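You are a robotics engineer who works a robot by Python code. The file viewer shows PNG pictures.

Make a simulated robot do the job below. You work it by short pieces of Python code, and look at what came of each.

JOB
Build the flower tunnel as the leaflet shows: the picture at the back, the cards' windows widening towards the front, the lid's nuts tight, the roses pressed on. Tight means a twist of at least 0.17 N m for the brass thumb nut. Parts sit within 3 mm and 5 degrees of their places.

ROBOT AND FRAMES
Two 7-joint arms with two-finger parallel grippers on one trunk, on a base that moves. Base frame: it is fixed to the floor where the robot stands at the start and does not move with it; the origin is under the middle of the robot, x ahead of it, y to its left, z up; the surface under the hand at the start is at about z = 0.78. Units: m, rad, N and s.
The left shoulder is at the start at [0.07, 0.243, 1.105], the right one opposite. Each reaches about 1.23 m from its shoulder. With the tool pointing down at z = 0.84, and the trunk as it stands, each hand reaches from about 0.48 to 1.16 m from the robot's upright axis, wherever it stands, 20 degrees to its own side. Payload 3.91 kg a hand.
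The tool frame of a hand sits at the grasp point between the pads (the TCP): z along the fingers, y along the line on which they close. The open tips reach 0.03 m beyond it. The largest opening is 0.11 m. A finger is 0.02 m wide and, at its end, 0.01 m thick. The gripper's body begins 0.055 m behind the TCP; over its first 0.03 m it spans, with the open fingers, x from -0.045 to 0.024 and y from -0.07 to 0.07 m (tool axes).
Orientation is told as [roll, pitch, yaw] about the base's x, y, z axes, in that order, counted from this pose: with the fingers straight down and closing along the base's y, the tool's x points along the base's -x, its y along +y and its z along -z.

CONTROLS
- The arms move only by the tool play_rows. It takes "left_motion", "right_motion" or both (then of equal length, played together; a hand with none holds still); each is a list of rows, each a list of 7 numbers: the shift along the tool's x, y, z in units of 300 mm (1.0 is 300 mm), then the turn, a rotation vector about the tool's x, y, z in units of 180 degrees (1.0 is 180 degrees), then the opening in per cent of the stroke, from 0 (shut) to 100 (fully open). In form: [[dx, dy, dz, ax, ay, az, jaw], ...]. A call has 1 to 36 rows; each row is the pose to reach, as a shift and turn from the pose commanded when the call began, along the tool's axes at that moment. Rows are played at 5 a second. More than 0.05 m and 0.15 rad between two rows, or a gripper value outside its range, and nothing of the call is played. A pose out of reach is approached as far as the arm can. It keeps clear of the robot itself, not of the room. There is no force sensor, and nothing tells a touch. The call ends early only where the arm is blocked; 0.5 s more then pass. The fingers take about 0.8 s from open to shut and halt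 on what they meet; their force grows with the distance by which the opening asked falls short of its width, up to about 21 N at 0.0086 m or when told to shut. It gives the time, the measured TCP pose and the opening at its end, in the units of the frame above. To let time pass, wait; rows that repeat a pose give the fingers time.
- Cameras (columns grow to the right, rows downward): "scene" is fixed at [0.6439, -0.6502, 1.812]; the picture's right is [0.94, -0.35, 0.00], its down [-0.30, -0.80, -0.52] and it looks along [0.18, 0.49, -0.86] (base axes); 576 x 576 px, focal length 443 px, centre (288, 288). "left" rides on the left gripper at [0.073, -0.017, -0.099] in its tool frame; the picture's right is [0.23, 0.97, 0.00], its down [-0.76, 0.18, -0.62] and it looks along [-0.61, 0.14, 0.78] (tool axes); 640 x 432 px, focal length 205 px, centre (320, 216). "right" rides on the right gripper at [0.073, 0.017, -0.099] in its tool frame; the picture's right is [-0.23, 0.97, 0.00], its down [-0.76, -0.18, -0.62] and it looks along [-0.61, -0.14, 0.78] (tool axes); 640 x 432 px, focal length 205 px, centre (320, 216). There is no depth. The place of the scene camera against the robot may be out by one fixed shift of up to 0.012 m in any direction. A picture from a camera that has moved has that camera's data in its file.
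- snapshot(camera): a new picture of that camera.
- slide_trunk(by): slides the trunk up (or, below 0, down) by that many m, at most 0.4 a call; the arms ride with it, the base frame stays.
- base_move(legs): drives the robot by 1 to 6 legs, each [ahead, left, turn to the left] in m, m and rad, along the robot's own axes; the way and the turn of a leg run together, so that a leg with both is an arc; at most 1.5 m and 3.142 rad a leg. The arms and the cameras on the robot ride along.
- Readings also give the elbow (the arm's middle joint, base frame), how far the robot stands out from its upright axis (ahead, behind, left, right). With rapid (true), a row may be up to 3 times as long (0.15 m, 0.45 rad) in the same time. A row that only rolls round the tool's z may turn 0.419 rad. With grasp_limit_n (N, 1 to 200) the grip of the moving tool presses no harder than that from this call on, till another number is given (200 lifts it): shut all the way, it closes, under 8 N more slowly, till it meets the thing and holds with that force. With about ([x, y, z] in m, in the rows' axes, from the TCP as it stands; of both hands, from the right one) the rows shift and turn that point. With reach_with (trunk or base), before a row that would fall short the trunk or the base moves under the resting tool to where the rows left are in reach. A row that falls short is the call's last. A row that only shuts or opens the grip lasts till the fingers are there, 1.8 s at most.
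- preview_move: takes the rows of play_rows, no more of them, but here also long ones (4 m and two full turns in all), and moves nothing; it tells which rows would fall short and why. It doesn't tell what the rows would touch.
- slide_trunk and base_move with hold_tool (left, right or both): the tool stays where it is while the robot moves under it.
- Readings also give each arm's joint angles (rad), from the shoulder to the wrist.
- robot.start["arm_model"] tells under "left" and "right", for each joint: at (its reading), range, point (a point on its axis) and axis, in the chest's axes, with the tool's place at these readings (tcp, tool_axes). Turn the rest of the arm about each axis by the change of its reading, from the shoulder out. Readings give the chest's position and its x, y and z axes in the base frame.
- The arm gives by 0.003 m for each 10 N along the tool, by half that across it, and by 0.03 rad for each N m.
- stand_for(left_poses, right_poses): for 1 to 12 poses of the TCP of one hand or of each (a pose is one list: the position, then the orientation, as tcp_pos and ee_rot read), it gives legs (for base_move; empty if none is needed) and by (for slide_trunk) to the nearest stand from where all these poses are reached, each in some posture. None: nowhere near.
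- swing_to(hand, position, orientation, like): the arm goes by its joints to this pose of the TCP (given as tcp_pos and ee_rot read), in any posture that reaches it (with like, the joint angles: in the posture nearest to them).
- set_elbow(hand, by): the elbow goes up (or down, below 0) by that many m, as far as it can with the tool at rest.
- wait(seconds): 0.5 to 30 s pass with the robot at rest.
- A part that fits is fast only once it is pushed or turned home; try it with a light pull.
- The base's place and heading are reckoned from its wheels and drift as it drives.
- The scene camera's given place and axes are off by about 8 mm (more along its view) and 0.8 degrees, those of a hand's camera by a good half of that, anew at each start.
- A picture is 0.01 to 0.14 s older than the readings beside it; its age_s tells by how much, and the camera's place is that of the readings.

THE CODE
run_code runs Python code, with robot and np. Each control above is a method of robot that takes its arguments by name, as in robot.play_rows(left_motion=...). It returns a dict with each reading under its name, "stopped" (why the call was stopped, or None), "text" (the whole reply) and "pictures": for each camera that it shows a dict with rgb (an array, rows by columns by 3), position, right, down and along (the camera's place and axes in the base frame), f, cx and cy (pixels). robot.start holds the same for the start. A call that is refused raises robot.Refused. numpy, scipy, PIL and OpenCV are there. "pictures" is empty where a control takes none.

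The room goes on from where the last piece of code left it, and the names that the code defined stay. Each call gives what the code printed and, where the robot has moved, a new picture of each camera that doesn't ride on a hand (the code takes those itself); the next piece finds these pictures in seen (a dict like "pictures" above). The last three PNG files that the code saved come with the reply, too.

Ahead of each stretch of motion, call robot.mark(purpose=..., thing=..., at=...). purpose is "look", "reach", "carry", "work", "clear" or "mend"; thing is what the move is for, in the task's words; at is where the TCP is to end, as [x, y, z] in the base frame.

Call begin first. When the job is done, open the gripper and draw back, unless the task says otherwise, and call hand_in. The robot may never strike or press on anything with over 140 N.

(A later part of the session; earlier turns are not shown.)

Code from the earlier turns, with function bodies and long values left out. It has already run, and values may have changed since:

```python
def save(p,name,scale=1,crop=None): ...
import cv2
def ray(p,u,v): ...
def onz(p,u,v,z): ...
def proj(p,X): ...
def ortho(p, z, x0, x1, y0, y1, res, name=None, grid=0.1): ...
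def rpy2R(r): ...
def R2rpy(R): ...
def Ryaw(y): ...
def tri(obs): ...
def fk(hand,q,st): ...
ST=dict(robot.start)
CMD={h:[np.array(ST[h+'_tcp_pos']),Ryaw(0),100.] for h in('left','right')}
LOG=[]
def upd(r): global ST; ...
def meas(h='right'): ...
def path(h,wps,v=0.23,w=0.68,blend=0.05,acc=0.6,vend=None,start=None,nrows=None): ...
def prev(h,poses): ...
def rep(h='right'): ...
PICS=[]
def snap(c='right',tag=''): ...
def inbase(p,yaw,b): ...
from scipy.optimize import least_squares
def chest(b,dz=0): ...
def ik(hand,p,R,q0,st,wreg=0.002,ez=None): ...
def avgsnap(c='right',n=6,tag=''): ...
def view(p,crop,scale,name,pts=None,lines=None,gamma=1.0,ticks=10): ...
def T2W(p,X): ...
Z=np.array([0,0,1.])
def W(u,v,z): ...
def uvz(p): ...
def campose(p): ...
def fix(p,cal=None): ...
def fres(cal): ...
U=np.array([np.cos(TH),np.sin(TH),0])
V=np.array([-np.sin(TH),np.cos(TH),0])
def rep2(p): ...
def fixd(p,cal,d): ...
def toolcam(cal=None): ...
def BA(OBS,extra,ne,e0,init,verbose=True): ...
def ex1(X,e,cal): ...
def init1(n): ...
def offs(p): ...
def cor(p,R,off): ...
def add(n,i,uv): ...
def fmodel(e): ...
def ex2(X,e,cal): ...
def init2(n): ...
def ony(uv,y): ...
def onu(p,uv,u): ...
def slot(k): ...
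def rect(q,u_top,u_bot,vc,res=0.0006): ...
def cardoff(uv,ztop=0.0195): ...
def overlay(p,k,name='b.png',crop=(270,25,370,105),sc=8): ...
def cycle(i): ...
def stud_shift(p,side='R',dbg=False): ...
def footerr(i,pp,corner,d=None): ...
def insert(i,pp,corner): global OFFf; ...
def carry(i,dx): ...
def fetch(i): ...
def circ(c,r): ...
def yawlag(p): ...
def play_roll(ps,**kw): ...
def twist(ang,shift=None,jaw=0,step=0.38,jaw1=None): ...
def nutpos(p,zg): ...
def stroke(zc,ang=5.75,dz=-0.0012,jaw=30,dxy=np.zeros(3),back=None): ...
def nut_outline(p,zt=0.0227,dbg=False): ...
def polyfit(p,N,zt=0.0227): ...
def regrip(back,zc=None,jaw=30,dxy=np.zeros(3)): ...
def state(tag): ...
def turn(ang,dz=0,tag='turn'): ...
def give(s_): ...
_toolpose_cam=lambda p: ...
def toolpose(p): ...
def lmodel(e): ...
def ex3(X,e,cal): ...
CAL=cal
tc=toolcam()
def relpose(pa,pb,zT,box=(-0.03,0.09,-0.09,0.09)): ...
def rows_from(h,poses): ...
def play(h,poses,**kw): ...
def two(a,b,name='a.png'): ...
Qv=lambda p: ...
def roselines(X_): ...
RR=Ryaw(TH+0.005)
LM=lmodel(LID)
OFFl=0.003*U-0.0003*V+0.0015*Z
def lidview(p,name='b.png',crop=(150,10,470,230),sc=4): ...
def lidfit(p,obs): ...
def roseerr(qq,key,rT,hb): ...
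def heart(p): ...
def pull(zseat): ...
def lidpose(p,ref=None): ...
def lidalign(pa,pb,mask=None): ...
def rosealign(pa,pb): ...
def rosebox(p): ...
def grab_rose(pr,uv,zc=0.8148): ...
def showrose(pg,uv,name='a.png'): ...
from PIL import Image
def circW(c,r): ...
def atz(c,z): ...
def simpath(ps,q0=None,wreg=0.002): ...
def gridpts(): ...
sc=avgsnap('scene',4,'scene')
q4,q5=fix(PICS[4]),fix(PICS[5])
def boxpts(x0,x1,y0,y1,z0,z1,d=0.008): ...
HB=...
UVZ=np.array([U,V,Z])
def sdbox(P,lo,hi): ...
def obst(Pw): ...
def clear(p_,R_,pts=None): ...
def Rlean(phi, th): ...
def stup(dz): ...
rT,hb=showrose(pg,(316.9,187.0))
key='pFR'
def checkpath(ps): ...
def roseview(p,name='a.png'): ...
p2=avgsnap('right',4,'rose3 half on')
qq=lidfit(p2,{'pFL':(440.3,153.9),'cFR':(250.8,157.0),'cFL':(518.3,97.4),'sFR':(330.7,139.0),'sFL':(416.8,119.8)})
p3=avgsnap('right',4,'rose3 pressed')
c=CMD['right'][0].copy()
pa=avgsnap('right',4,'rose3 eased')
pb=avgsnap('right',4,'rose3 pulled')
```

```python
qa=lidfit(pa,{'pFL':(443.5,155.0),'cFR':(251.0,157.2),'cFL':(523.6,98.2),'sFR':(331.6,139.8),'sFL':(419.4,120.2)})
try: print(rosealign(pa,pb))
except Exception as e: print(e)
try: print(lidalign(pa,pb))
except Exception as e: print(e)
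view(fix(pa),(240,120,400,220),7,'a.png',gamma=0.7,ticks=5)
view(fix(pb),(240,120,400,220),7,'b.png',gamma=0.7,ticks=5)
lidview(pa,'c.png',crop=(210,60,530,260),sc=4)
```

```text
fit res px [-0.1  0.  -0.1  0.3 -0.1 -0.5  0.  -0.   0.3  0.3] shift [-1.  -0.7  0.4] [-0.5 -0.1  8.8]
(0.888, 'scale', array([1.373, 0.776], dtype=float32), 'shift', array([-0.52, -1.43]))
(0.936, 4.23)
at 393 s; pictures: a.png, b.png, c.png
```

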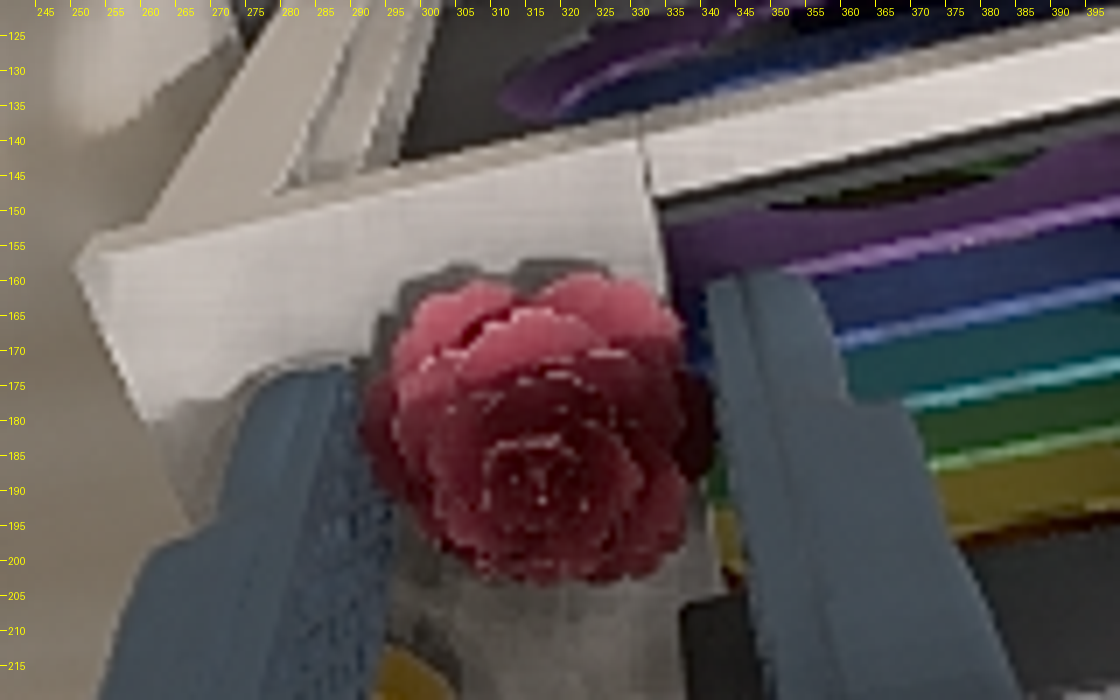

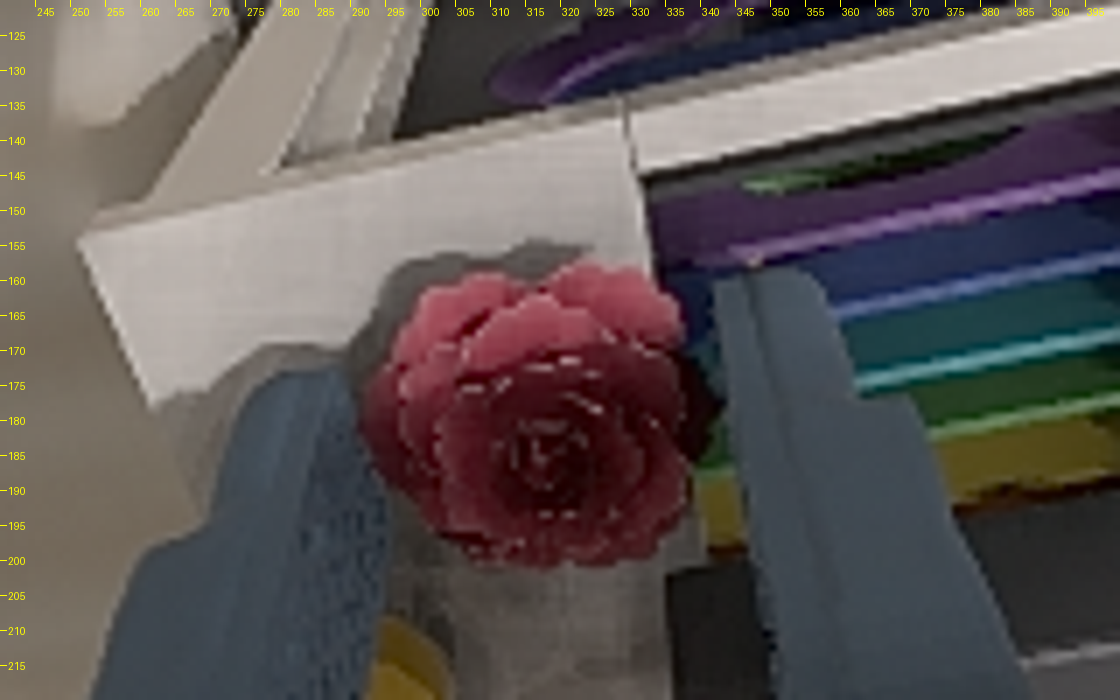

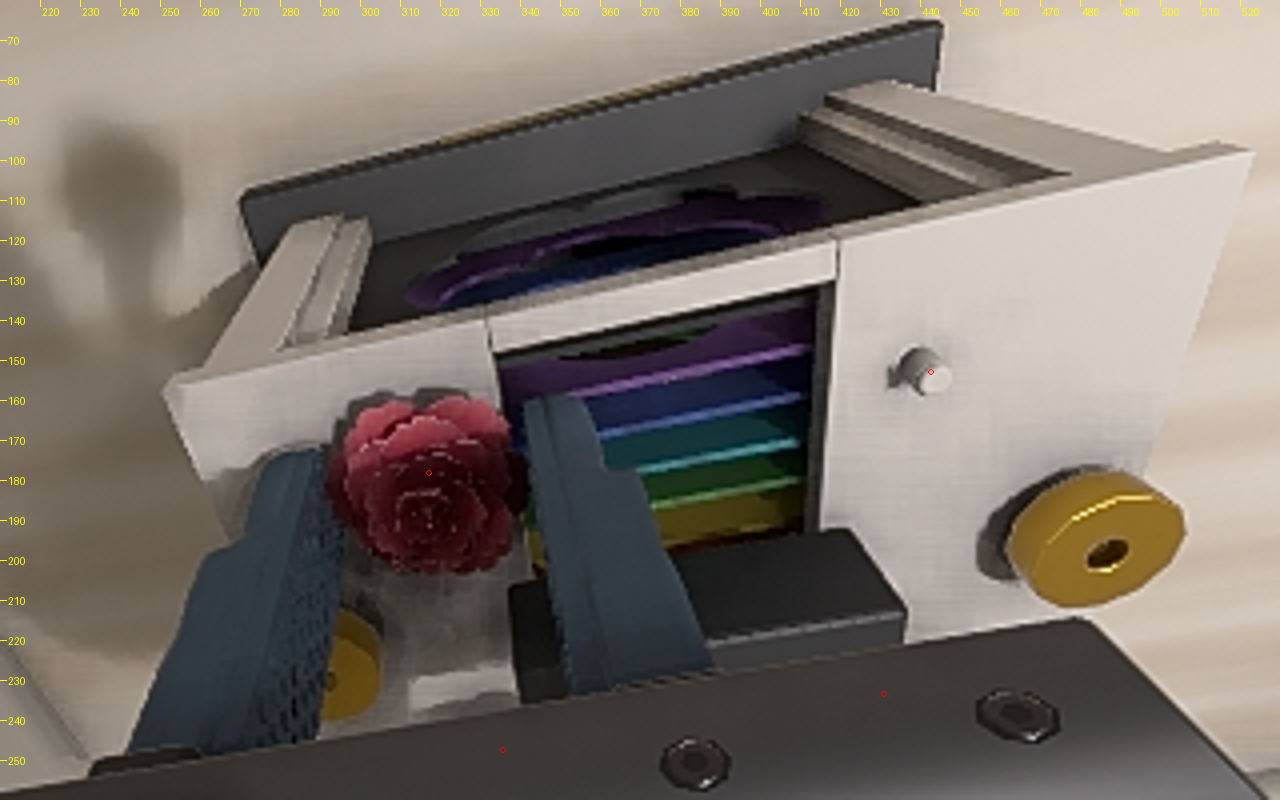

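```python
for i,pp in enumerate(PICS[95:],95):
    if pp['cam']=='right':
        print(i,pp['tag'],uvz(pp['tcp']).round(4),uvz(toolpose(pp)[0]).round(4),pp['gap'],rosebox(pp) if 'rose' in pp['tag'] or True else '')
for s in LOG[-34:]:
    print(s['time_s'],uvz(np.array(s['right_tcp_pos'])).round(4),s['right_ee_rot'],s['right_finger_gap'])
```

```text
95 turn [ 0.9318 -0.7025  0.9476] [ 0.9311 -0.7024  0.9478] 0.0239 [317.01 180.11   8.15   8.84 470.32]
96 final twist [ 0.9308 -0.7023  0.9477] [ 0.9308 -0.7032  0.9474] 0.0234 [317.09 180.25   7.94   9.06 470.17]
97 released [ 0.9309 -0.7027  0.9475] [ 0.9308 -0.7033  0.9474] 0.0326 [317.13 180.03   8.5    8.88 504.17]
98 above rose2 [ 0.7233 -0.6899  0.8699] [ 0.7229 -0.6902  0.8706] 0.0497 [318.59 153.18  10.37   7.82 997.63]
99 rose2 gripped [ 0.7215 -0.6863  0.8181] [ 0.7213 -0.687   0.8178] 0.0326 [ 316.61  178.01   12.94   12.03 1878.26]
100 rose above peg [ 0.968  -0.7358  0.962 ] [ 0.9673 -0.7359  0.9622] 0.0326 [ 314.51  176.46   13.7    13.18 1842.28]
101 rose half on [ 0.9673 -0.7339  0.9537] [ 0.9665 -0.7343  0.953 ] 0.0326 [ 315.02  177.41   13.5    12.15 1817.29]
102 rose pressed [ 0.9674 -0.7339  0.9494] [ 0.9672 -0.7344  0.9498] 0.0326 [ 315.2   177.67   13.4    12.01 1814.75]
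103 pull [ 0.9674 -0.7329  0.9543] [ 0.9672 -0.7337  0.9546] 0.0339 [ 315.36  176.71   13.53   12.37 1887.47]
104 rose lowered, light grip [ 0.968  -0.7347  0.9495] [ 0.968  -0.7349  0.9486] 0.0344 [ 315.46  177.56   13.69   12.07 1870.54]
105 rose pressed harder [ 0.9677 -0.7332  0.9495] [ 0.9676 -0.734   0.9489] 0.0325 [ 315.07  177.68   13.49   12.12 1855.71]
106 eased [ 0.9682 -0.7346  0.9474] [ 0.9682 -0.7352  0.9474] 0.0342 [ 315.47  179.02   13.8    12.17 1905.57]
107 light pull [ 0.9696 -0.7325  0.9503] [ 0.9687 -0.7342  0.9506] 0.0341 [ 315.08  175.88   13.67   12.05 1861.7 ]
108 final press [ 0.9694 -0.7324  0.9501] [ 0.9683 -0.7336  0.9505] 0.0327 [ 314.89  175.86   13.42   12.1  1826.65]
109 released [ 0.9664 -0.7331  0.9479] [ 0.967  -0.7334  0.9489] 0.0429 [ 314.14  179.44   13.83   11.89 1899.42]
110 above rose3 [ 0.6835 -0.9151  0.8716] [ 0.6833 -0.9152  0.871 ] 0.0496 [ 311.74  154.08   10.1     8.39 1038.63]
111 rose gripped [ 0.683  -0.9208  0.8185] [ 0.6825 -0.9206  0.8183] 0.0354 [ 316.29  180.68   12.88   11.73 1855.25]
112 rose2 over peg [ 0.9648 -0.8162  0.963 ] [ 0.9649 -0.8165  0.9626] 0.0354 [ 317.55  178.57   13.08   14.38 1821.08]
113 rose2 half on [ 0.967  -0.8182  0.9511] [ 0.9666 -0.8182  0.9512] 0.0354 [ 318.23  178.03   13.88   14.68 1893.23]
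114 rose2 pressed [ 0.9666 -0.8171  0.9487] [ 0.9654 -0.8176  0.9493] 0.0354 [ 318.07  178.36   13.76   14.41 1882.25]
115 rose2 eased [ 0.9668 -0.8174  0.9486] [ 0.9661 -0.8181  0.949 ] 0.0354 [ 318.22  178.24   13.84   14.62 1897.23]
116 rose2 pulled [ 0.9648 -0.8196  0.9541] [ 0.9646 -0.8192  0.9541] 0.0365 [ 319.1   178.16   13.56   14.   1783.66]
118 two roses on [ 0.9659 -0.819   1.074 ] [ 0.9654 -0.82    1.0744] 0.0444 [319.38 142.52   5.71   1.98 126.79]
119 above rose3 [0.7003 0.1971 0.8732] [0.7003 0.1971 0.8733] 0.0496 [ 324.03  156.5     9.74    9.25 1115.7 ]
120 rose gripped [0.694  0.2053 0.8155] [0.694  0.2048 0.8157] 0.035 [ 314.32  175.92   13.63   14.97 2196.01]
121 rose3 over peg [ 0.8929 -0.8203  0.9609] [ 0.8928 -0.8212  0.9611] 0.035 [ 318.16  179.62   13.98   14.27 1967.06]
122 rose3 half on [ 0.8953 -0.8191  0.9504] [ 0.8941 -0.819   0.951 ] 0.035 [ 318.69  178.95   13.95   13.26 1970.73]
123 rose3 pressed [ 0.8944 -0.818   0.9472] [ 0.8946 -0.8189  0.9473] 0.035 [ 318.53  179.07   13.88   13.   1947.84]
124 rose3 eased [ 0.8945 -0.8182  0.9472] [ 0.8944 -0.8183  0.9473] 0.035 [ 318.53  179.11   13.87   13.   1954.58]
125 rose3 pulled [ 0.8941 -0.8184  0.9536] [ 0.8938 -0.8187  0.9535] 0.0364 [ 318.52  177.29   14.     13.48 1941.07]
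328.2 [ 0.9311 -0.7024  0.9462] [0.004, -0.005, -2.085] 0.0231
331.2 [ 0.9324 -0.7031  0.9492] [-0.01, 0.003, 0.143] 0.0238
332.0 [ 0.9318 -0.7025  0.9476] [-0.003, 0.002, -0.066] 0.0239
333.5 [ 0.9308 -0.7023  0.9477] [-0.01, 0.002, -0.583] 0.0234
334.3 [ 0.9309 -0.7027  0.9475] [-0.01, -0.004, -0.593] 0.0326
337.7 [ 0.7233 -0.6899  0.8699] [-0.003, 0.006, 0.382] 0.0497
339.8 [ 0.7215 -0.6863  0.8181] [-0.006, -0.001, 0.382] 0.0326
343.6 [ 0.968  -0.7358  0.962 ] [-0.004, 0.002, 0.384] 0.0326
344.4 [ 0.9673 -0.7339  0.9537] [-0.004, 0.002, 0.384] 0.0326
345.4 [ 0.9674 -0.7339  0.9494] [-0.003, -0.001, 0.381] 0.0326
347.3 [ 0.9674 -0.7329  0.9543] [-0.002, -0.005, 0.383] 0.0339
348.5 [ 0.968  -0.7347  0.9495] [-0.001, -0.002, 0.384] 0.0344
349.8 [ 0.9677 -0.7332  0.9495] [-0.001, -0.008, 0.384] 0.0325
350.8 [ 0.9684 -0.7345  0.9473] [-0.006, -0.001, 0.385] 0.0342
352.3 [ 0.9682 -0.7346  0.9474] [-0.006, -0.002, 0.385] 0.0342
353.5 [ 0.9696 -0.7325  0.9503] [-0.001, -0.004, 0.384] 0.0341
354.7 [ 0.9694 -0.7324  0.9501] [-0.007, -0.011, 0.383] 0.0327
355.8 [ 0.9664 -0.7331  0.9479] [-0.002, 0.001, 0.385] 0.0429
359.1 [ 0.6835 -0.9151  0.8716] [0.0, -0.001, 0.385] 0.0496
361.5 [ 0.683  -0.9208  0.8185] [0.0, -0.001, 0.385] 0.0354
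365.0 [ 0.9648 -0.8162  0.963 ] [0.0, 0.003, 0.383] 0.0354
366.2 [ 0.967  -0.8182  0.9511] [0.0, 0.003, 0.383] 0.0354
367.0 [ 0.9666 -0.8171  0.9487] [0.0, -0.002, 0.384] 0.0354
367.6 [ 0.9668 -0.8174  0.9486] [0.005, 0.0, 0.384] 0.0354
369.1 [ 0.9648 -0.8196  0.9541] [-0.002, 0.005, 0.386] 0.0365
369.9 [ 0.9637 -0.82    0.955 ] [-0.001, 0.007, 0.386] 0.0444
372.1 [ 0.9659 -0.819   1.074 ] [-0.001, 0.007, 0.386] 0.0444
378.8 [0.7003 0.1971 0.8732] [0.002, 0.01, 1.95] 0.0496
381.1 [0.694  0.2053 0.8155] [0.002, 0.008, 1.95] 0.035
388.6 [ 0.8929 -0.8203  0.9609] [-0.007, 0.003, 0.381] 0.035
389.9 [ 0.8953 -0.8191  0.9504] [-0.012, 0.003, 0.381] 0.035
391.0 [ 0.8944 -0.818   0.9472] [-0.017, 0.001, 0.383] 0.035
391.7 [ 0.8945 -0.8182  0.9472] [-0.013, 0.003, 0.382] 0.035
393.3 [ 0.8941 -0.8184  0.9536] [-0.009, 0.004, 0.383] 0.0364
at 393 s; pictures: none, as the robot has not moved
```

```python
def track(pa,pb,pt,h=7,S=10):
    A=np.asarray(pa['rgb'],np.float32).mean(2);B=np.asarray(pb['rgb'],np.float32).mean(2)
    x,y=pt;k=8
    T=cv2.resize(cv2.getRectSubPix(A,(2*h+1,2*h+1),(x-0.5,y-0.5)),None,fx=k,fy=k,interpolation=cv2.INTER_CUBIC)
    I=cv2.resize(cv2.getRectSubPix(B,(2*(h+S)+1,2*(h+S)+1),(x-0.5,y-0.5)),None,fx=k,fy=k,interpolation=cv2.INTER_CUBIC)
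    r=cv2.matchTemplate(I,T,cv2.TM_CCOEFF_NORMED);_,m,_,l=cv2.minMaxLoc(r)
    return np.array([x+l[0]/k-S,y+l[1]/k-S]),m
REF3=(pa,{'pFL':(443.5,155.0),'cFR':(251.0,157.2),'cFL':(523.6,98.2),'sFR':(331.6,139.8),'sFL':(419.4,120.2)})
def handz(p,ref=None,S=16):
    pr_,ob=ref or REF3
    o={k:track(pr_,p,v,S=S)[0] for k,v in ob.items()}
    def f(x):
        q=fixd(p,CAL,x);return np.concatenate([(proj(q,LM[k])-uv)/0.15 for k,uv in o.items()]+[x[:3]/0.003,x[3:5]/0.0015,x[5:]/0.01])
    s=least_squares(f,np.zeros(6),x_scale=1e-3);q=fixd(p,CAL,s.x)
    return uvz(T2W(q,np.array([0,0,0.027]))).round(4),q
for i in range(121,126): print(PICS[i]['tag'],handz(PICS[i])[0])
c=CMD['right'][0].copy()
robot.mark(purpose='mend',thing='rose',at=[float(c[0]+OFFl[0]),float(c[1]+OFFl[1]),0.947])
r=play('right',[(atz(c,z),RR,0) for z in (0.950,0.948,0.946,0.9443)]);rep()
pc=avgsnap('right',4,'rose3 lowered light');print(rosebox(pc),handz(pc)[0])
view(fix(pc),(240,120,400,220),7,'b.png',gamma=0.7,ticks=5);roseview(pc)
```

```text
rose3 over peg [ 0.8926 -0.8204  0.9333]
rose3 half on [ 0.8932 -0.8188  0.9236]
rose3 pressed [ 0.8934 -0.8194  0.9208]
rose3 eased [ 0.8934 -0.8194  0.9208]
rose3 pulled [ 0.8935 -0.8182  0.927 ]
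t 394.4 right [ 1.1326 -0.4339  0.9481] [-0.011, 0.004, 0.383] gap 0.0362 err mm [ 4.7 -0.2  3.8] mrad [-11.7  -0.4   2.8] q [1.175, 1.319, -1.463, 1.63, 1.445, -1.306, 0.211] elb [0.7109, -0.6692, 1.2784]
[ 318.57  178.18   14.1    13.25 2004.86] [ 0.8942 -0.8187  0.9212]
at 394 s; pictures: scene, b.png, a.png
```

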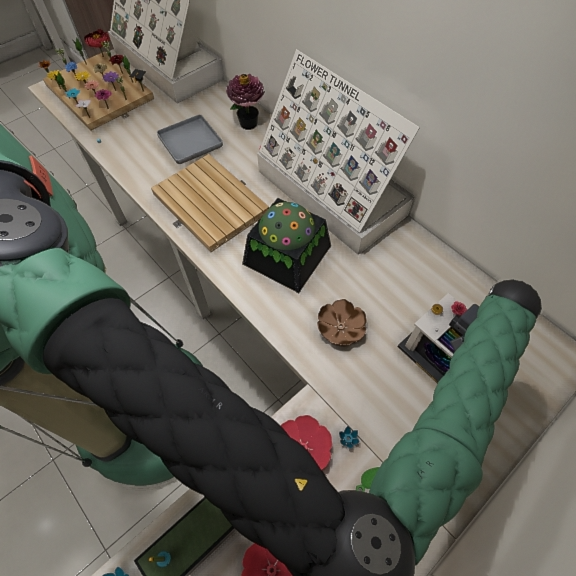

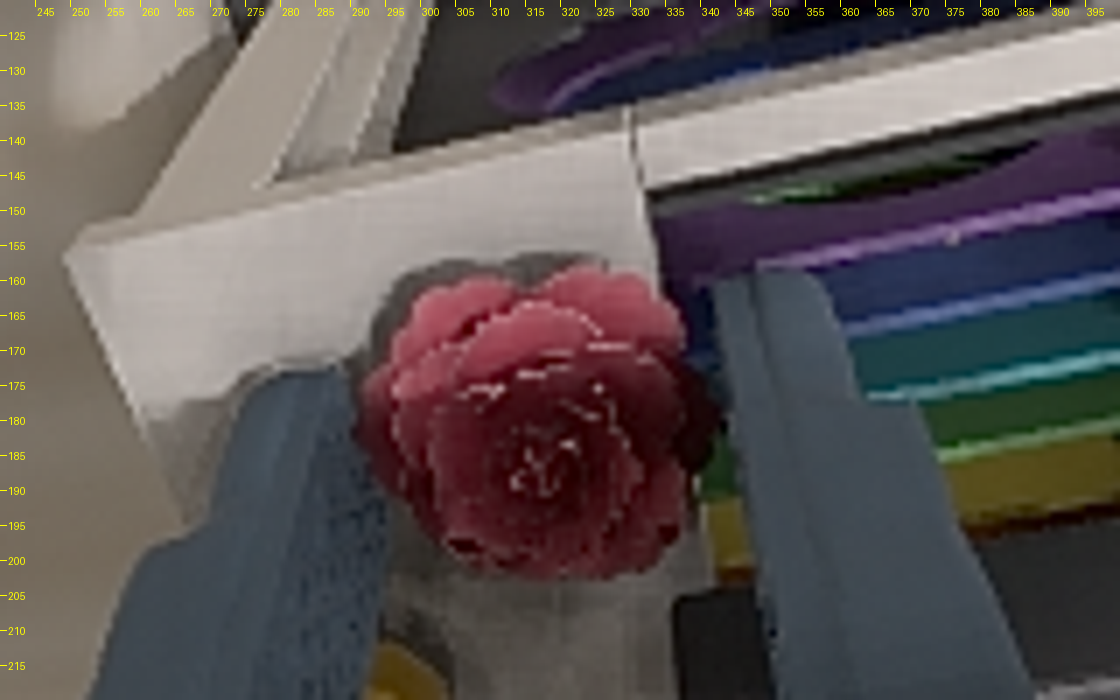

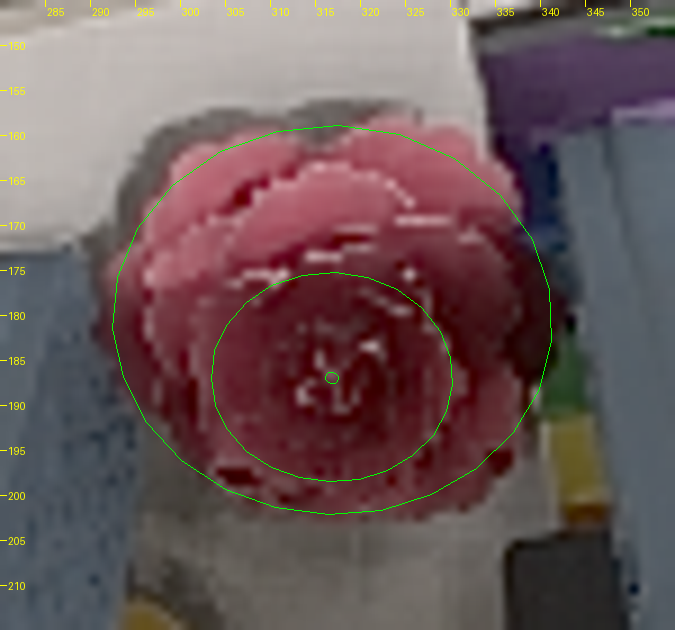

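```python
c=CMD['right'][0].copy()-0.0003*U
robot.mark(purpose='mend',thing='rose',at=[float(c[0]+OFFl[0]),float(c[1]+OFFl[1]),0.947])
def st_(tag):
    p_=avgsnap('right',4,tag);print(tag,'cmd',round(CMD['right'][0][2],4),'read',ST['right_tcp_pos'][2],'tip',handz(p_)[0],'gap',ST['right_finger_gap'],ST['right_ee_rot'],rosebox(p_));return p_
r=play('right',[(atz(c,0.9443),RR,0)]*3+[(atz(c,z),RR,0) for z in (0.941,0.9375,0.9345,0.9345)],grasp_limit_n=200);pd=st_('pressed again')
r=play('right',[(atz(c,z),RR,0) for z in (0.940,0.9452)]);pe=st_('eased')
r=play('right',[(atz(c,0.9464),RR,0)]);pf=st_('pull 1')
roseview(pd,'a.png');roseview(pf,'b.png')
```

```text
pressed again cmd 0.9345 read 0.9478 tip [ 0.8942 -0.8188  0.9207] gap 0.0349 [-0.008, 0.0, 0.383] [ 318.49  177.96   14.04   13.16 1983.2 ]
eased cmd 0.9452 read 0.9478 tip [ 0.8942 -0.8188  0.9208] gap 0.0349 [-0.008, 0.002, 0.384] [ 318.43  177.99   14.01   13.13 1986.77]
pull 1 cmd 0.9464 read 0.9478 tip [ 0.8942 -0.8188  0.9208] gap 0.0349 [-0.008, 0.002, 0.384] [ 318.46  177.97   14.01   13.13 1985.49]
at 397 s; pictures: scene, a.png, b.png
```

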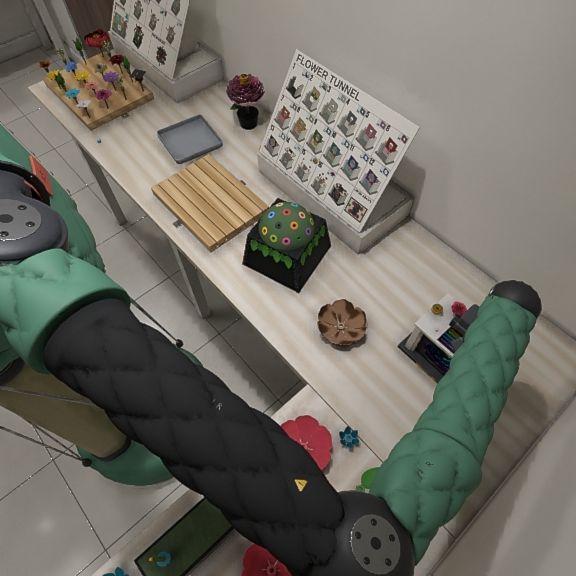

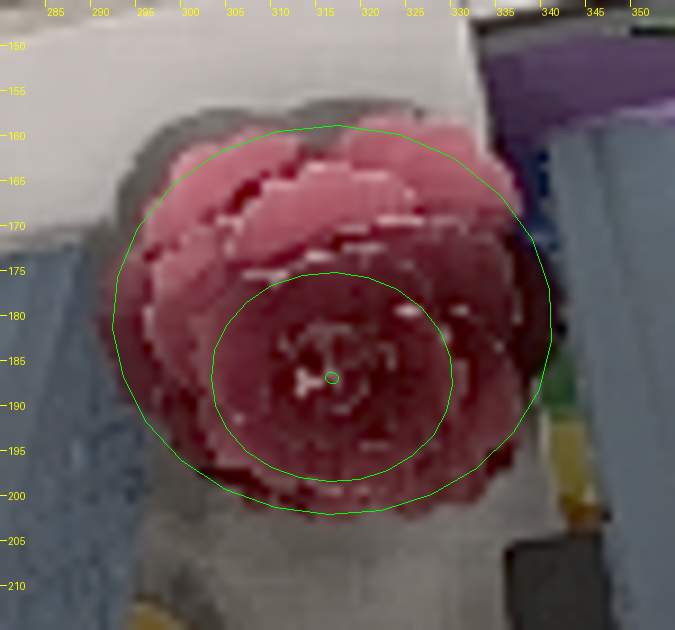

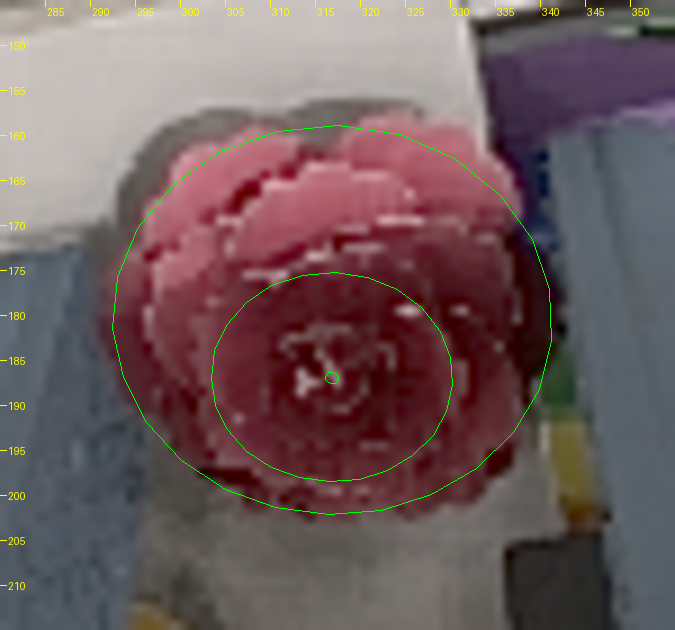

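```python
robot.mark(purpose='work',thing='rose',at=[float(c[0]+OFFl[0]),float(c[1]+OFFl[1]),0.949])
r=play('right',[(atz(c,0.9476),RR,0)]);pf2=st_('pull 2')
def tipview(ps_,name='c.png'):
    ims=[]
    for p_ in ps_:
        a=np.clip(np.asarray(p_['rgb'],np.float32)[160:205,255:305],0,255)
        ims.append(cv2.resize((255*(a/255)**0.8).astype(np.uint8),None,fx=9,fy=9,interpolation=cv2.INTER_CUBIC))
    rows=[np.hstack(ims[i:i+3]) for i in range(0,len(ims),3)]
    Image.fromarray(np.vstack(rows)).save(name)
tipview([PICS[121],PICS[125],PICS[122],PICS[123],PICS[114],pf2])
```

```text
pull 2 cmd 0.9476 read 0.9479 tip [ 0.8942 -0.8189  0.9207] gap 0.0349 [-0.006, 0.003, 0.384] [ 318.46  178.02   14.03   13.13 1986.29]
at 398 s; pictures: scene, c.png
```

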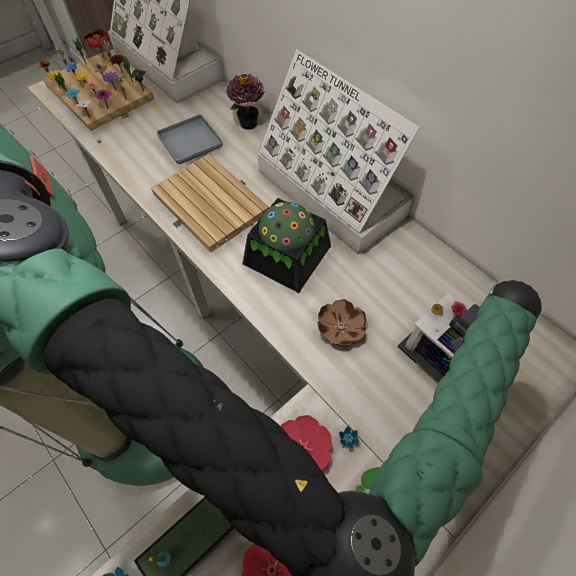

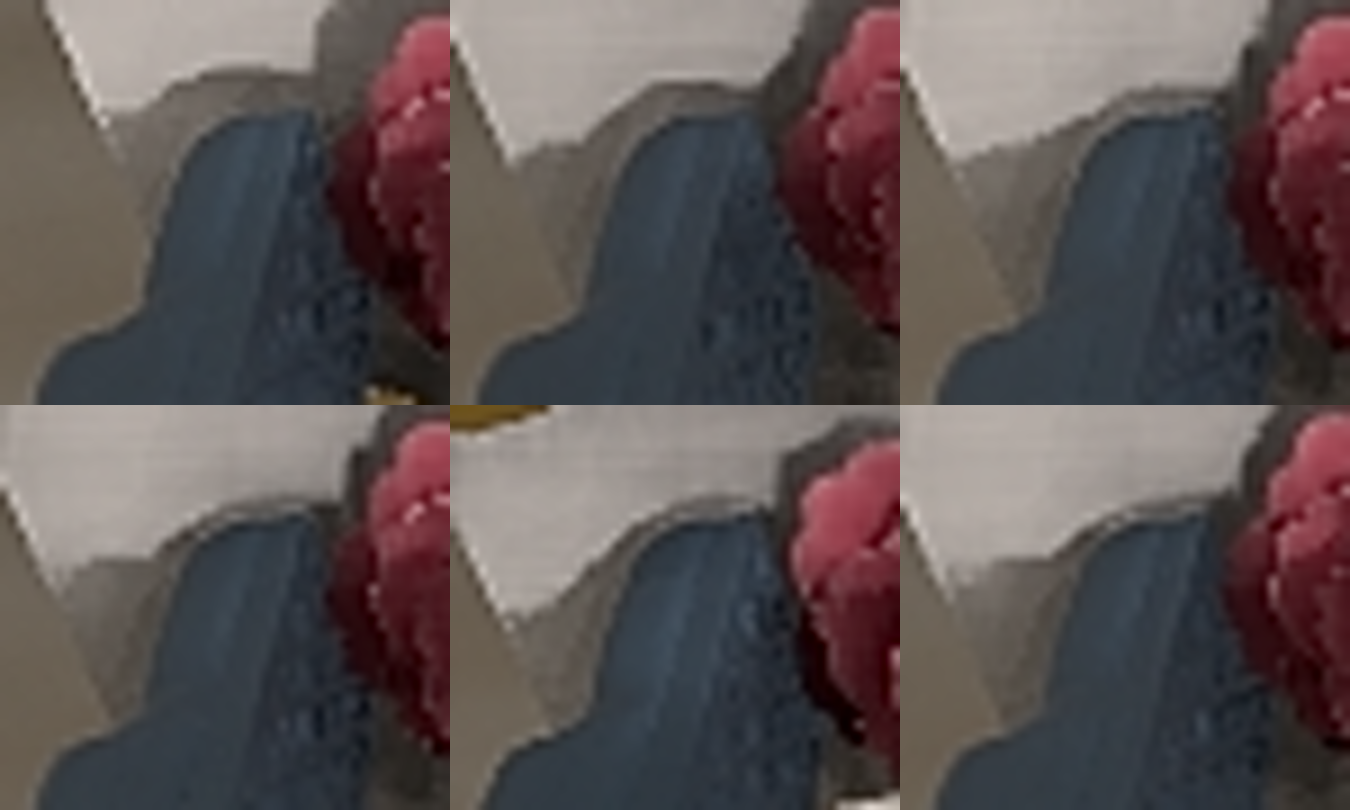

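```python
r=play('right',[(atz(c,0.9485),RR,0)]);pf3=st_('pull 3')
```

```text
pull 3 cmd 0.9485 read 0.9499 tip [ 0.8944 -0.8184  0.924 ] gap 0.0349 [-0.004, 0.001, 0.384] [ 318.55  177.98   14.12   13.52 1997.63]
at 398 s; pictures: scene
```

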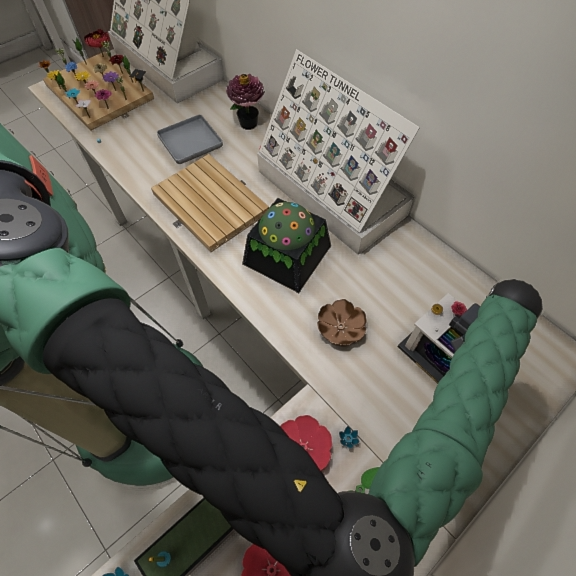

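```python
robot.mark(purpose='work',thing='rose',at=[float(c[0]+OFFl[0]),float(c[1]+OFFl[1]),0.9475])
r=play('right',[(atz(c,z),RR,0) for z in (0.9455,0.942,0.9385,0.9355,0.9355)]);pd=st_('final press')
robot.mark(purpose='clear',thing='rose',at=[float(c[0]+OFFl[0]),float(c[1]+OFFl[1]),0.9475])
r=play('right',[(atz(c,0.9395),RR,0),(atz(c,0.9435),RR,0),(atz(c,0.9435),RR,41)]);pe=st_('released')
q=handz(pe)[1];b=LM[key].copy();b[2]=0.9123
view(q,(280,145,355,215),9,'a.png',gamma=0.55,ticks=5,lines=[circW(b+0.011*Z,0.017),circW(b+0.018*Z,0.009),circW(b+0.0175*Z,0.0005)])
```

```text
final press cmd 0.9355 read 0.9476 tip [ 0.8942 -0.8188  0.9207] gap 0.0349 [-0.008, 0.0, 0.382] [ 318.48  178.01   14.03   13.15 1985.15]
released cmd 0.9435 read 0.9453 tip [ 0.8942 -0.8181  0.9194] gap 0.0452 [-0.001, 0.009, 0.383] [ 318.    179.39   14.8    13.55 2119.76]
at 400 s; pictures: scene, a.png
```

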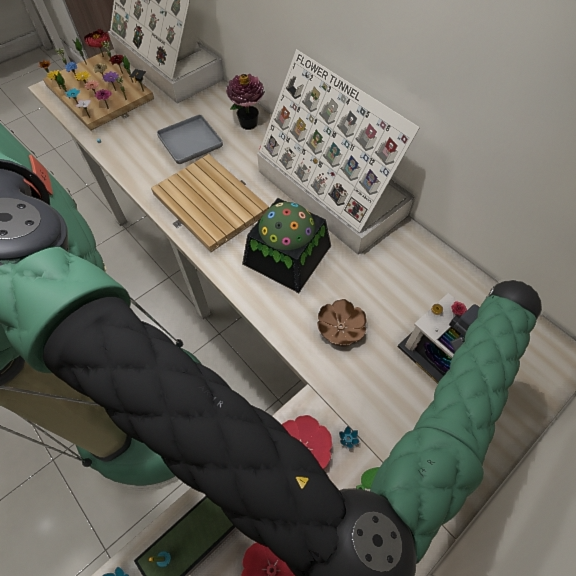

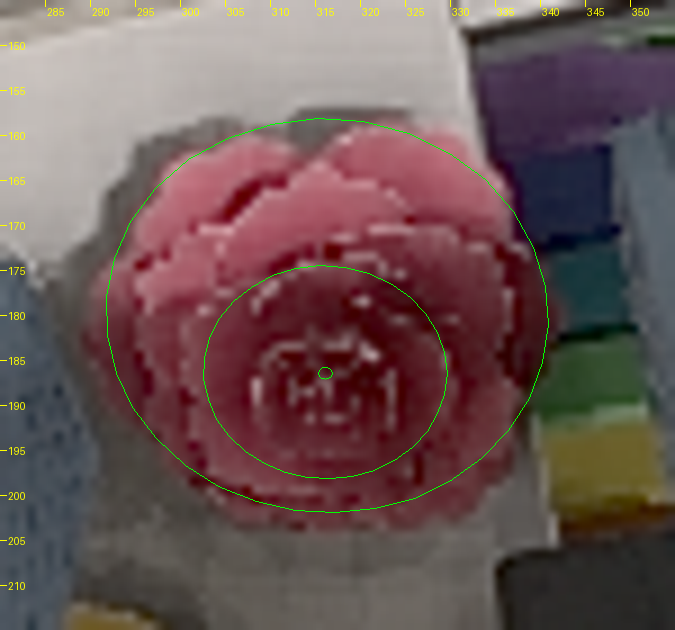

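```python
D0=W(1.125,0.221,0)
ls=[circW(D0+z*Z,r_) for z,r_ in((0.89,0.04),(0.905,0.058),(0.925,0.06),(0.945,0.04),(0.781,0.026),(0.835,0.033))]
view(q5,(80,180,280,330),5,'a.png',gamma=0.8,lines=ls)
view(sc,(215,65,285,140),10,'b.png',gamma=0.8,lines=ls)
for uv in [(155,267),(480,214),(115,319),(533,267)]:
    print(uv,[onz(tc,*uv,z).round(3) for z in (-0.055,-0.07,-0.085)])
view(sc,(0,0,576,576),2,'c.png')
```

```text
(155, 267) [array([ 0.023, -0.056, -0.055]), array([ 0.038, -0.032, -0.07 ]), array([ 0.053, -0.009, -0.085])]
(480, 214) [array([ 0.023,  0.055, -0.055]), array([ 0.037,  0.043, -0.07 ]), array([ 0.052,  0.032, -0.085])]
(115, 319) [array([-0.008, -0.105, -0.055]), array([ 0.016, -0.066, -0.07 ]), array([ 0.041, -0.027, -0.085])]
(533, 267) [array([-0.009,  0.081, -0.055]), array([ 0.016,  0.061, -0.07 ]), array([ 0.041,  0.041, -0.085])]
at 400 s; pictures: a.png, b.png, c.png
```

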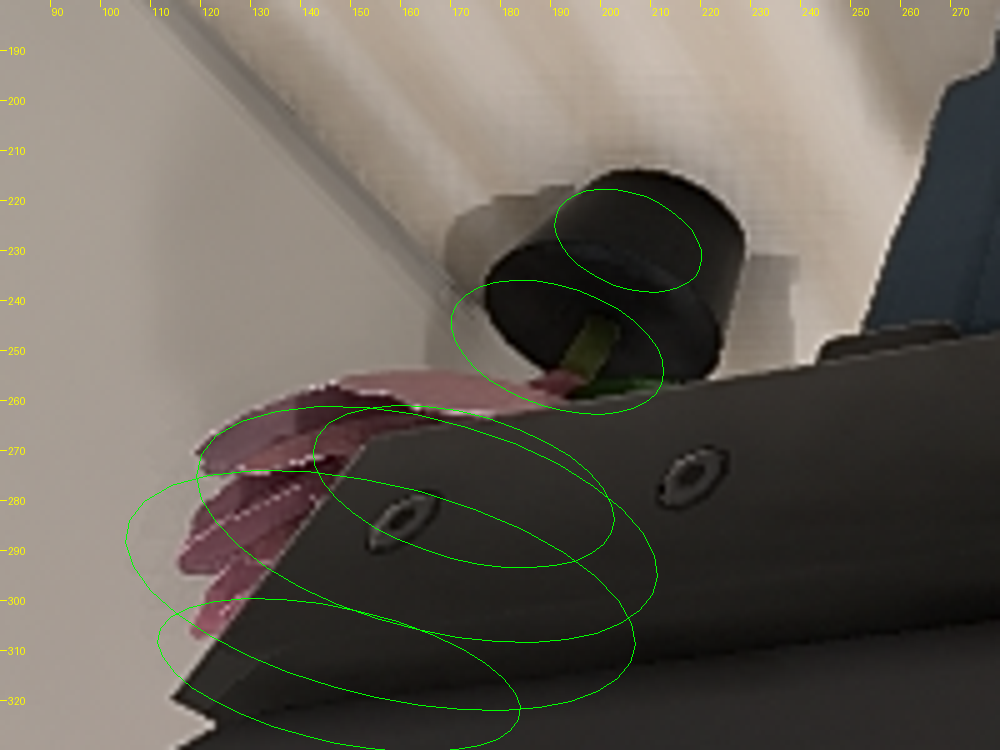

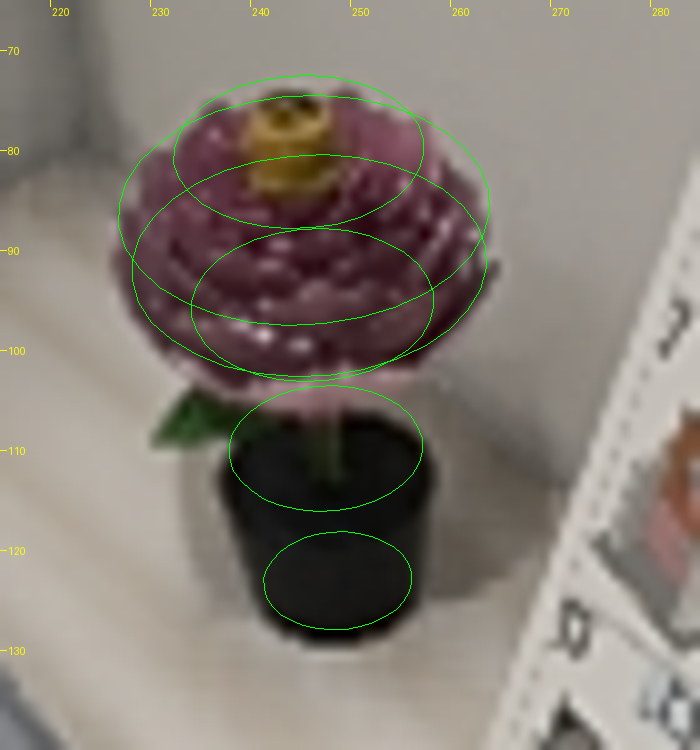

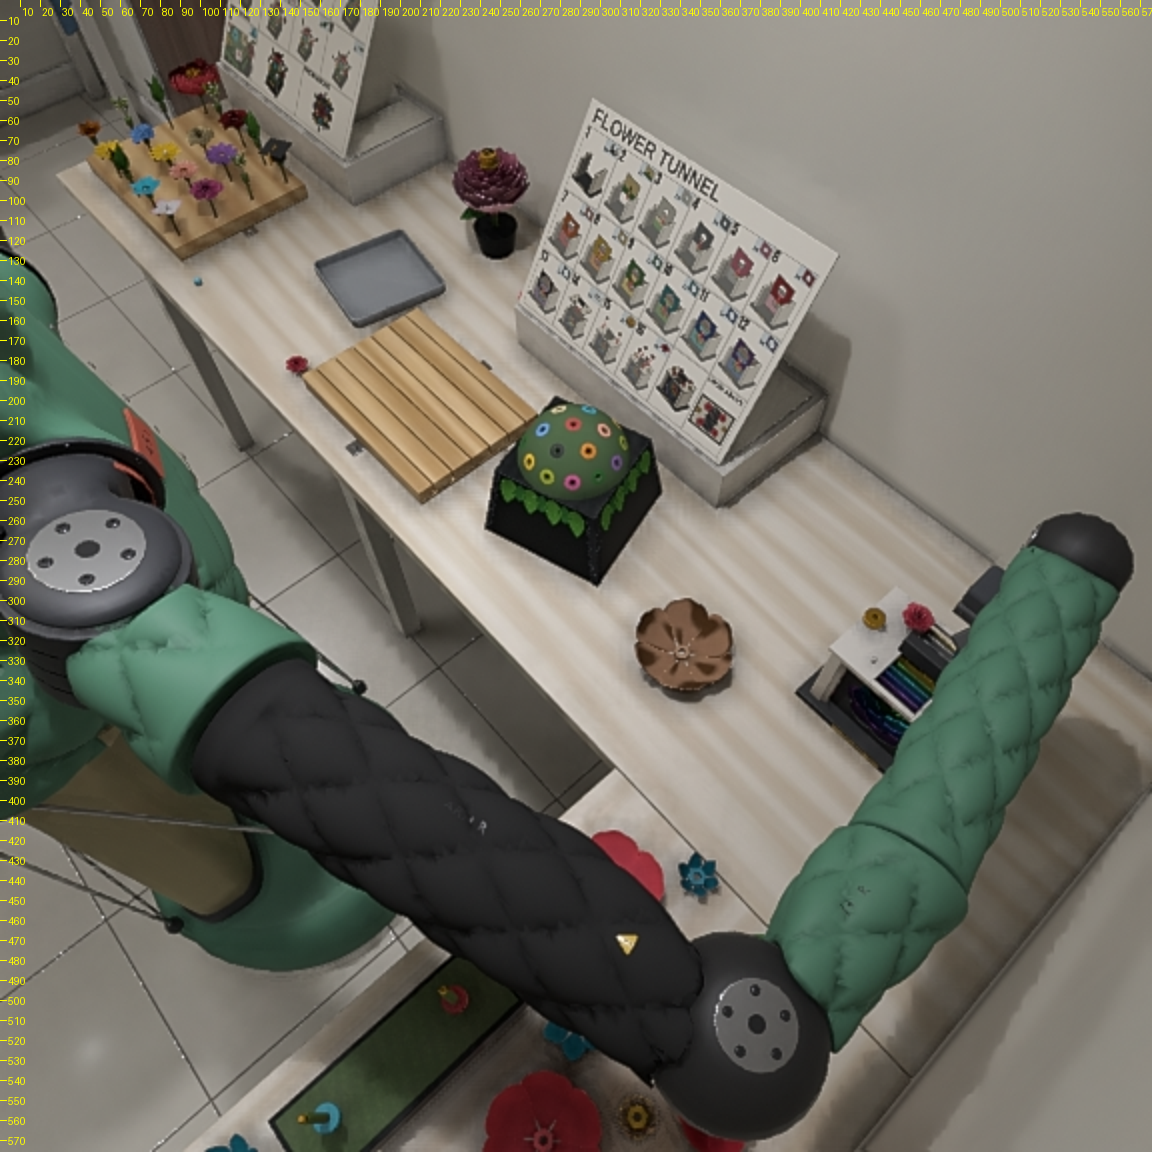

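```python
HB['body']=boxpts(-0.045,0.024,-0.058,0.058,-0.085,-0.055,0.008)
HB['body2']=boxpts(-0.045,0.04,-0.055,0.055,-0.135,-0.085,0.012)
_ob=obst
def obst(Pw):
    o=_ob(Pw);P=Pw@UVZ.T;r=np.hypot(P[:,0]-1.117,P[:,1]-0.216)
    def cyl(R_,z0,z1):
        a=r-R_;b=np.maximum(z0-P[:,2],P[:,2]-z1);return np.hypot(np.maximum(a,0),np.maximum(b,0))+np.minimum(np.maximum(a,b),0)
    o['dahlia']=np.minimum.reduce([cyl(0.063,0.875,0.93),cyl(0.048,0.86,0.955),cyl(0.037,0.7,0.86)])
    o['tray']=sdbox(P,[0.80,0.235,0.7],[1.0,0.42,0.80])
    return o
RB=onz(q5,183.5,151.5,0.7985);print(uvz(RB))
RB0=W(1.058,0.078,0.792)
for th in (15,20,25,30,35):
  for phi in (30,40,50,60,70):
    R_=Rlean(np.radians(phi),np.radians(th));p_=RB0-0.026*R_[:,2]
    q,e,pts=ik('right',p_,R_,np.array([1.2,0.0,-1.75,1.2,1.0,-1.4,1.3+np.radians(phi)]),ST)
    cl=clear(p_,R_,pts);low=min((p_+v@R_.T)[:,2].min() for k,v in HB.items() if k!='fing')
    print(th,phi,q.round(2),uvz(pts[3]).round(2),{k:v for k,v in cl.items() if v[0]<0.045},round(low,3))
```

```text
[1.05976823 0.07738363 0.7985    ]
15 30 [ 1.19 -0.07 -1.73  1.18  1.   -1.36  1.8 ] [ 0.81 -0.33  1.14] {'leaflet': (0.005, 'body2'), 'box': (0.014, 'fing'), 'dahlia': (0.028, 'body')} 0.864
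15 40 [ 1.19 -0.09 -1.74  1.14  1.03 -1.4   1.95] [ 0.81 -0.32  1.14] {'leaflet': (0.004, 'body'), 'box': (0.018, 'fing'), 'dahlia': (0.023, 'body')} 0.864
15 50 [ 1.19 -0.11 -1.73  1.11  1.05 -1.43  2.1 ] [ 0.81 -0.31  1.14] {'leaflet': (0.006, 'body'), 'box': (0.023, 'fing'), 'dahlia': (0.015, 'body')} 0.864
15 60 [ 1.19 -0.13 -1.73  1.07  1.08 -1.47  2.25] [ 0.81 -0.3   1.14] {'leaflet': (0.01, 'body'), 'box': (0.028, 'body'), 'dahlia': (0.003, 'body2')} 0.864
15 70 [ 1.19 -0.15 -1.72  1.03  1.11 -1.49  2.39] [ 0.81 -0.29  1.14] {'leaflet': (0.017, 'body'), 'box': (0.031, 'body'), 'dahlia': (-0.01, 'cam')} 0.864
20 30 [ 1.2  -0.08 -1.77  1.2   0.93 -1.38  1.86] [ 0.81 -0.33  1.14] {'leaflet': (0.006, 'body'), 'box': (0.015, 'fing'), 'dahlia': (0.028, 'body')} 0.857
20 40 [ 1.2  -0.11 -1.77  1.15  0.97 -1.42  2.  ] [ 0.81 -0.31  1.15] {'leaflet': (0.007, 'body'), 'box': (0.02, 'fing'), 'dahlia': (0.023, 'body')} 0.857
20 50 [ 1.2  -0.13 -1.77  1.11  1.   -1.46  2.14] [ 0.81 -0.3   1.15] {'leaflet': (0.01, 'body'), 'box': (0.025, 'fing'), 'dahlia': (0.013, 'body')} 0.857
20 60 [ 1.2  -0.16 -1.77  1.05  1.04 -1.5   2.28] [ 0.81 -0.28  1.15] {'leaflet': (0.016, 'body'), 'box': (0.03, 'fing'), 'dahlia': (0.002, 'body2')} 0.857
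20 70 [ 1.2  -0.18 -1.76  1.    1.08 -1.54  2.41] [ 0.81 -0.27  1.15] {'leaflet': (0.025, 'body'), 'box': (0.035, 'fing'), 'dahlia': (-0.011, 'body2')} 0.857
25 30 [ 1.21 -0.09 -1.81  1.21  0.87 -1.39  1.91] [ 0.81 -0.32  1.15] {'leaflet': (0.008, 'body'), 'box': (0.016, 'fing'), 'dahlia': (0.028, 'body')} 0.846
25 40 [ 1.21 -0.13 -1.81  1.16  0.91 -1.45  2.05] [ 0.81 -0.3   1.15] {'leaflet': (0.011, 'body'), 'box': (0.021, 'fing'), 'dahlia': (0.023, 'body')} 0.846
25 50 [ 1.21 -0.16 -1.81  1.1   0.96 -1.5   2.18] [ 0.81 -0.29  1.15] {'leaflet': (0.016, 'body'), 'box': (0.026, 'fing'), 'dahlia': (0.013, 'body')} 0.846
25 60 [ 1.21 -0.19 -1.81  1.04  1.01 -1.54  2.3 ] [ 0.81 -0.27  1.15] {'leaflet': (0.024, 'body'), 'box': (0.03, 'fing'), 'dahlia': (0.002, 'body2')} 0.846
25 70 [ 1.2  -0.22 -1.79  0.97  1.05 -1.58  2.42] [ 0.8  -0.25  1.15] {'leaflet': (0.033, 'body'), 'box': (0.035, 'fing'), 'dahlia': (-0.014, 'body2')} 0.846
30 30 [ 1.22 -0.11 -1.84  1.22  0.8  -1.42  1.96] [ 0.81 -0.31  1.15] {'leaflet': (0.011, 'body'), 'box': (0.018, 'fing'), 'dahlia': (0.028, 'body'), 'rack': (0.037, 'cam')} 0.834
30 40 [ 1.22 -0.15 -1.85  1.16  0.86 -1.48  2.09] [ 0.81 -0.29  1.15] {'leaflet': (0.015, 'body'), 'box': (0.023, 'fing'), 'dahlia': (0.023, 'body')} 0.834
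30 50 [ 1.22 -0.18 -1.85  1.09  0.91 -1.53  2.21] [ 0.81 -0.27  1.15] {'leaflet': (0.022, 'body'), 'box': (0.026, 'fing'), 'dahlia': (0.013, 'body'), 'tray': (0.039, 'cam')} 0.834
30 60 [ 1.21 -0.22 -1.84  1.01  0.97 -1.58  2.32] [ 0.8  -0.25  1.15] {'leaflet': (0.031, 'body'), 'box': (0.03, 'fing'), 'dahlia': (0.001, 'body'), 'tray': (0.042, 'cam')} 0.834
30 70 [ 1.2  -0.25 -1.83  0.93  1.02 -1.63  2.43] [ 0.8  -0.24  1.15] {'leaflet': (0.041, 'body'), 'box': (0.035, 'fing'), 'dahlia': (-0.015, 'body2'), 'tray': (0.044, 'cam')} 0.834
35 30 [ 1.22 -0.12 -1.88  1.23  0.73 -1.44  2.01] [ 0.81 -0.31  1.15] {'leaflet': (0.013, 'body'), 'box': (0.019, 'fing'), 'dahlia': (0.028, 'body'), 'rack': (0.028, 'cam')} 0.821
35 40 [ 1.23 -0.17 -1.89  1.16  0.8  -1.51  2.13] [ 0.81 -0.28  1.15] {'leaflet': (0.02, 'body'), 'box': (0.023, 'fing'), 'dahlia': (0.023, 'body'), 'rack': (0.039, 'cam'), 'tray': (0.034, 'cam')} 0.821
35 50 [ 1.22 -0.21 -1.89  1.08  0.87 -1.57  2.24] [ 0.81 -0.26  1.16] {'leaflet': (0.029, 'body'), 'box': (0.026, 'fing'), 'dahlia': (0.013, 'body'), 'tray': (0.027, 'cam')} 0.821
35 60 [ 1.21 -0.25 -1.88  0.99  0.94 -1.62  2.34] [ 0.8  -0.24  1.15] {'leaflet': (0.039, 'body'), 'box': (0.03, 'fing'), 'dahlia': (0.001, 'body'), 'tray': (0.031, 'cam')} 0.821
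35 70 [ 1.2  -0.29 -1.87  0.89  0.99 -1.67  2.43] [ 0.79 -0.22  1.15] {'box': (0.035, 'fing'), 'dahlia': (-0.015, 'body2'), 'tray': (0.033, 'cam')} 0.821
at 400 s; pictures: none, as the robot has not moved
```

```python
RBr=Rlean(np.radians(43),np.radians(30))
RB0=W(1.059,0.078,0.794);gB=RB0-0.025*RBr[:,2]
hB=gB-0.06*RBr[:,2]-0.008*U
c=CMD['right'][0]
ps=path('right',[(atz(c,1.01),RR,43),(W(0.84,-0.33,1.07),Rlean(np.radians(12),np.radians(8)),45),(W(0.90,0.10,1.0),Rlean(np.radians(40),np.radians(28)),45),(hB-0.002*U,RBr,45,0.13)],blend=[0.035,0.15,0.09])
wv=checkpath(ps);print(uvz(hB),uvz(gB))
for p_,R_,j in ps[-9:]: print(uvz(p_).round(3),{k:v for k,v in clear(p_,R_).items() if v[0]<0.06})
```

```text
31 rows {'leaflet': (0.043, 'fing', [1.01, 0.11, 0.88]), 'box': (0.043, 'fing', [1.01, 0.11, 0.88]), 'dahlia': (0.026, 'body', [1.02, 0.11, 0.87]), 'wall': (0.141, 'body', [1.02, 0.11, 0.87]), 'dome': (0.049, 'fing', [0.85, -0.25, 1.05]), 'rack': (0.079, 'cam', [1.02, 0.11, 0.87]), 'tray': (0.087, 'cam', [1.02, 0.11, 0.87])} q [ 1.17 -0.13 -1.69  1.26  0.76 -1.66  2.11] elbow [ 0.803 -0.297  1.133]
every row is in reach
[1.01991747 0.10698493 0.86761216] [1.04985808 0.08652498 0.81565064]
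[0.908 0.074 0.991] {}
[0.919 0.087 0.978] {}
[0.932 0.096 0.965] {}
[0.946 0.101 0.949] {}
[0.962 0.104 0.931] {}
[0.979 0.105 0.912] {'leaflet': (0.058, 'fing'), 'box': (0.058, 'fing')}
[0.995 0.106 0.893] {'leaflet': (0.046, 'fing'), 'box': (0.046, 'fing'), 'dahlia': (0.05, 'body')}
[1.011 0.107 0.876] {'leaflet': (0.043, 'fing'), 'box': (0.043, 'fing'), 'dahlia': (0.032, 'body')}
[1.018 0.107 0.868] {'leaflet': (0.045, 'fing'), 'box': (0.044, 'fing'), 'dahlia': (0.026, 'body')}
at 400 s; pictures: scene
```

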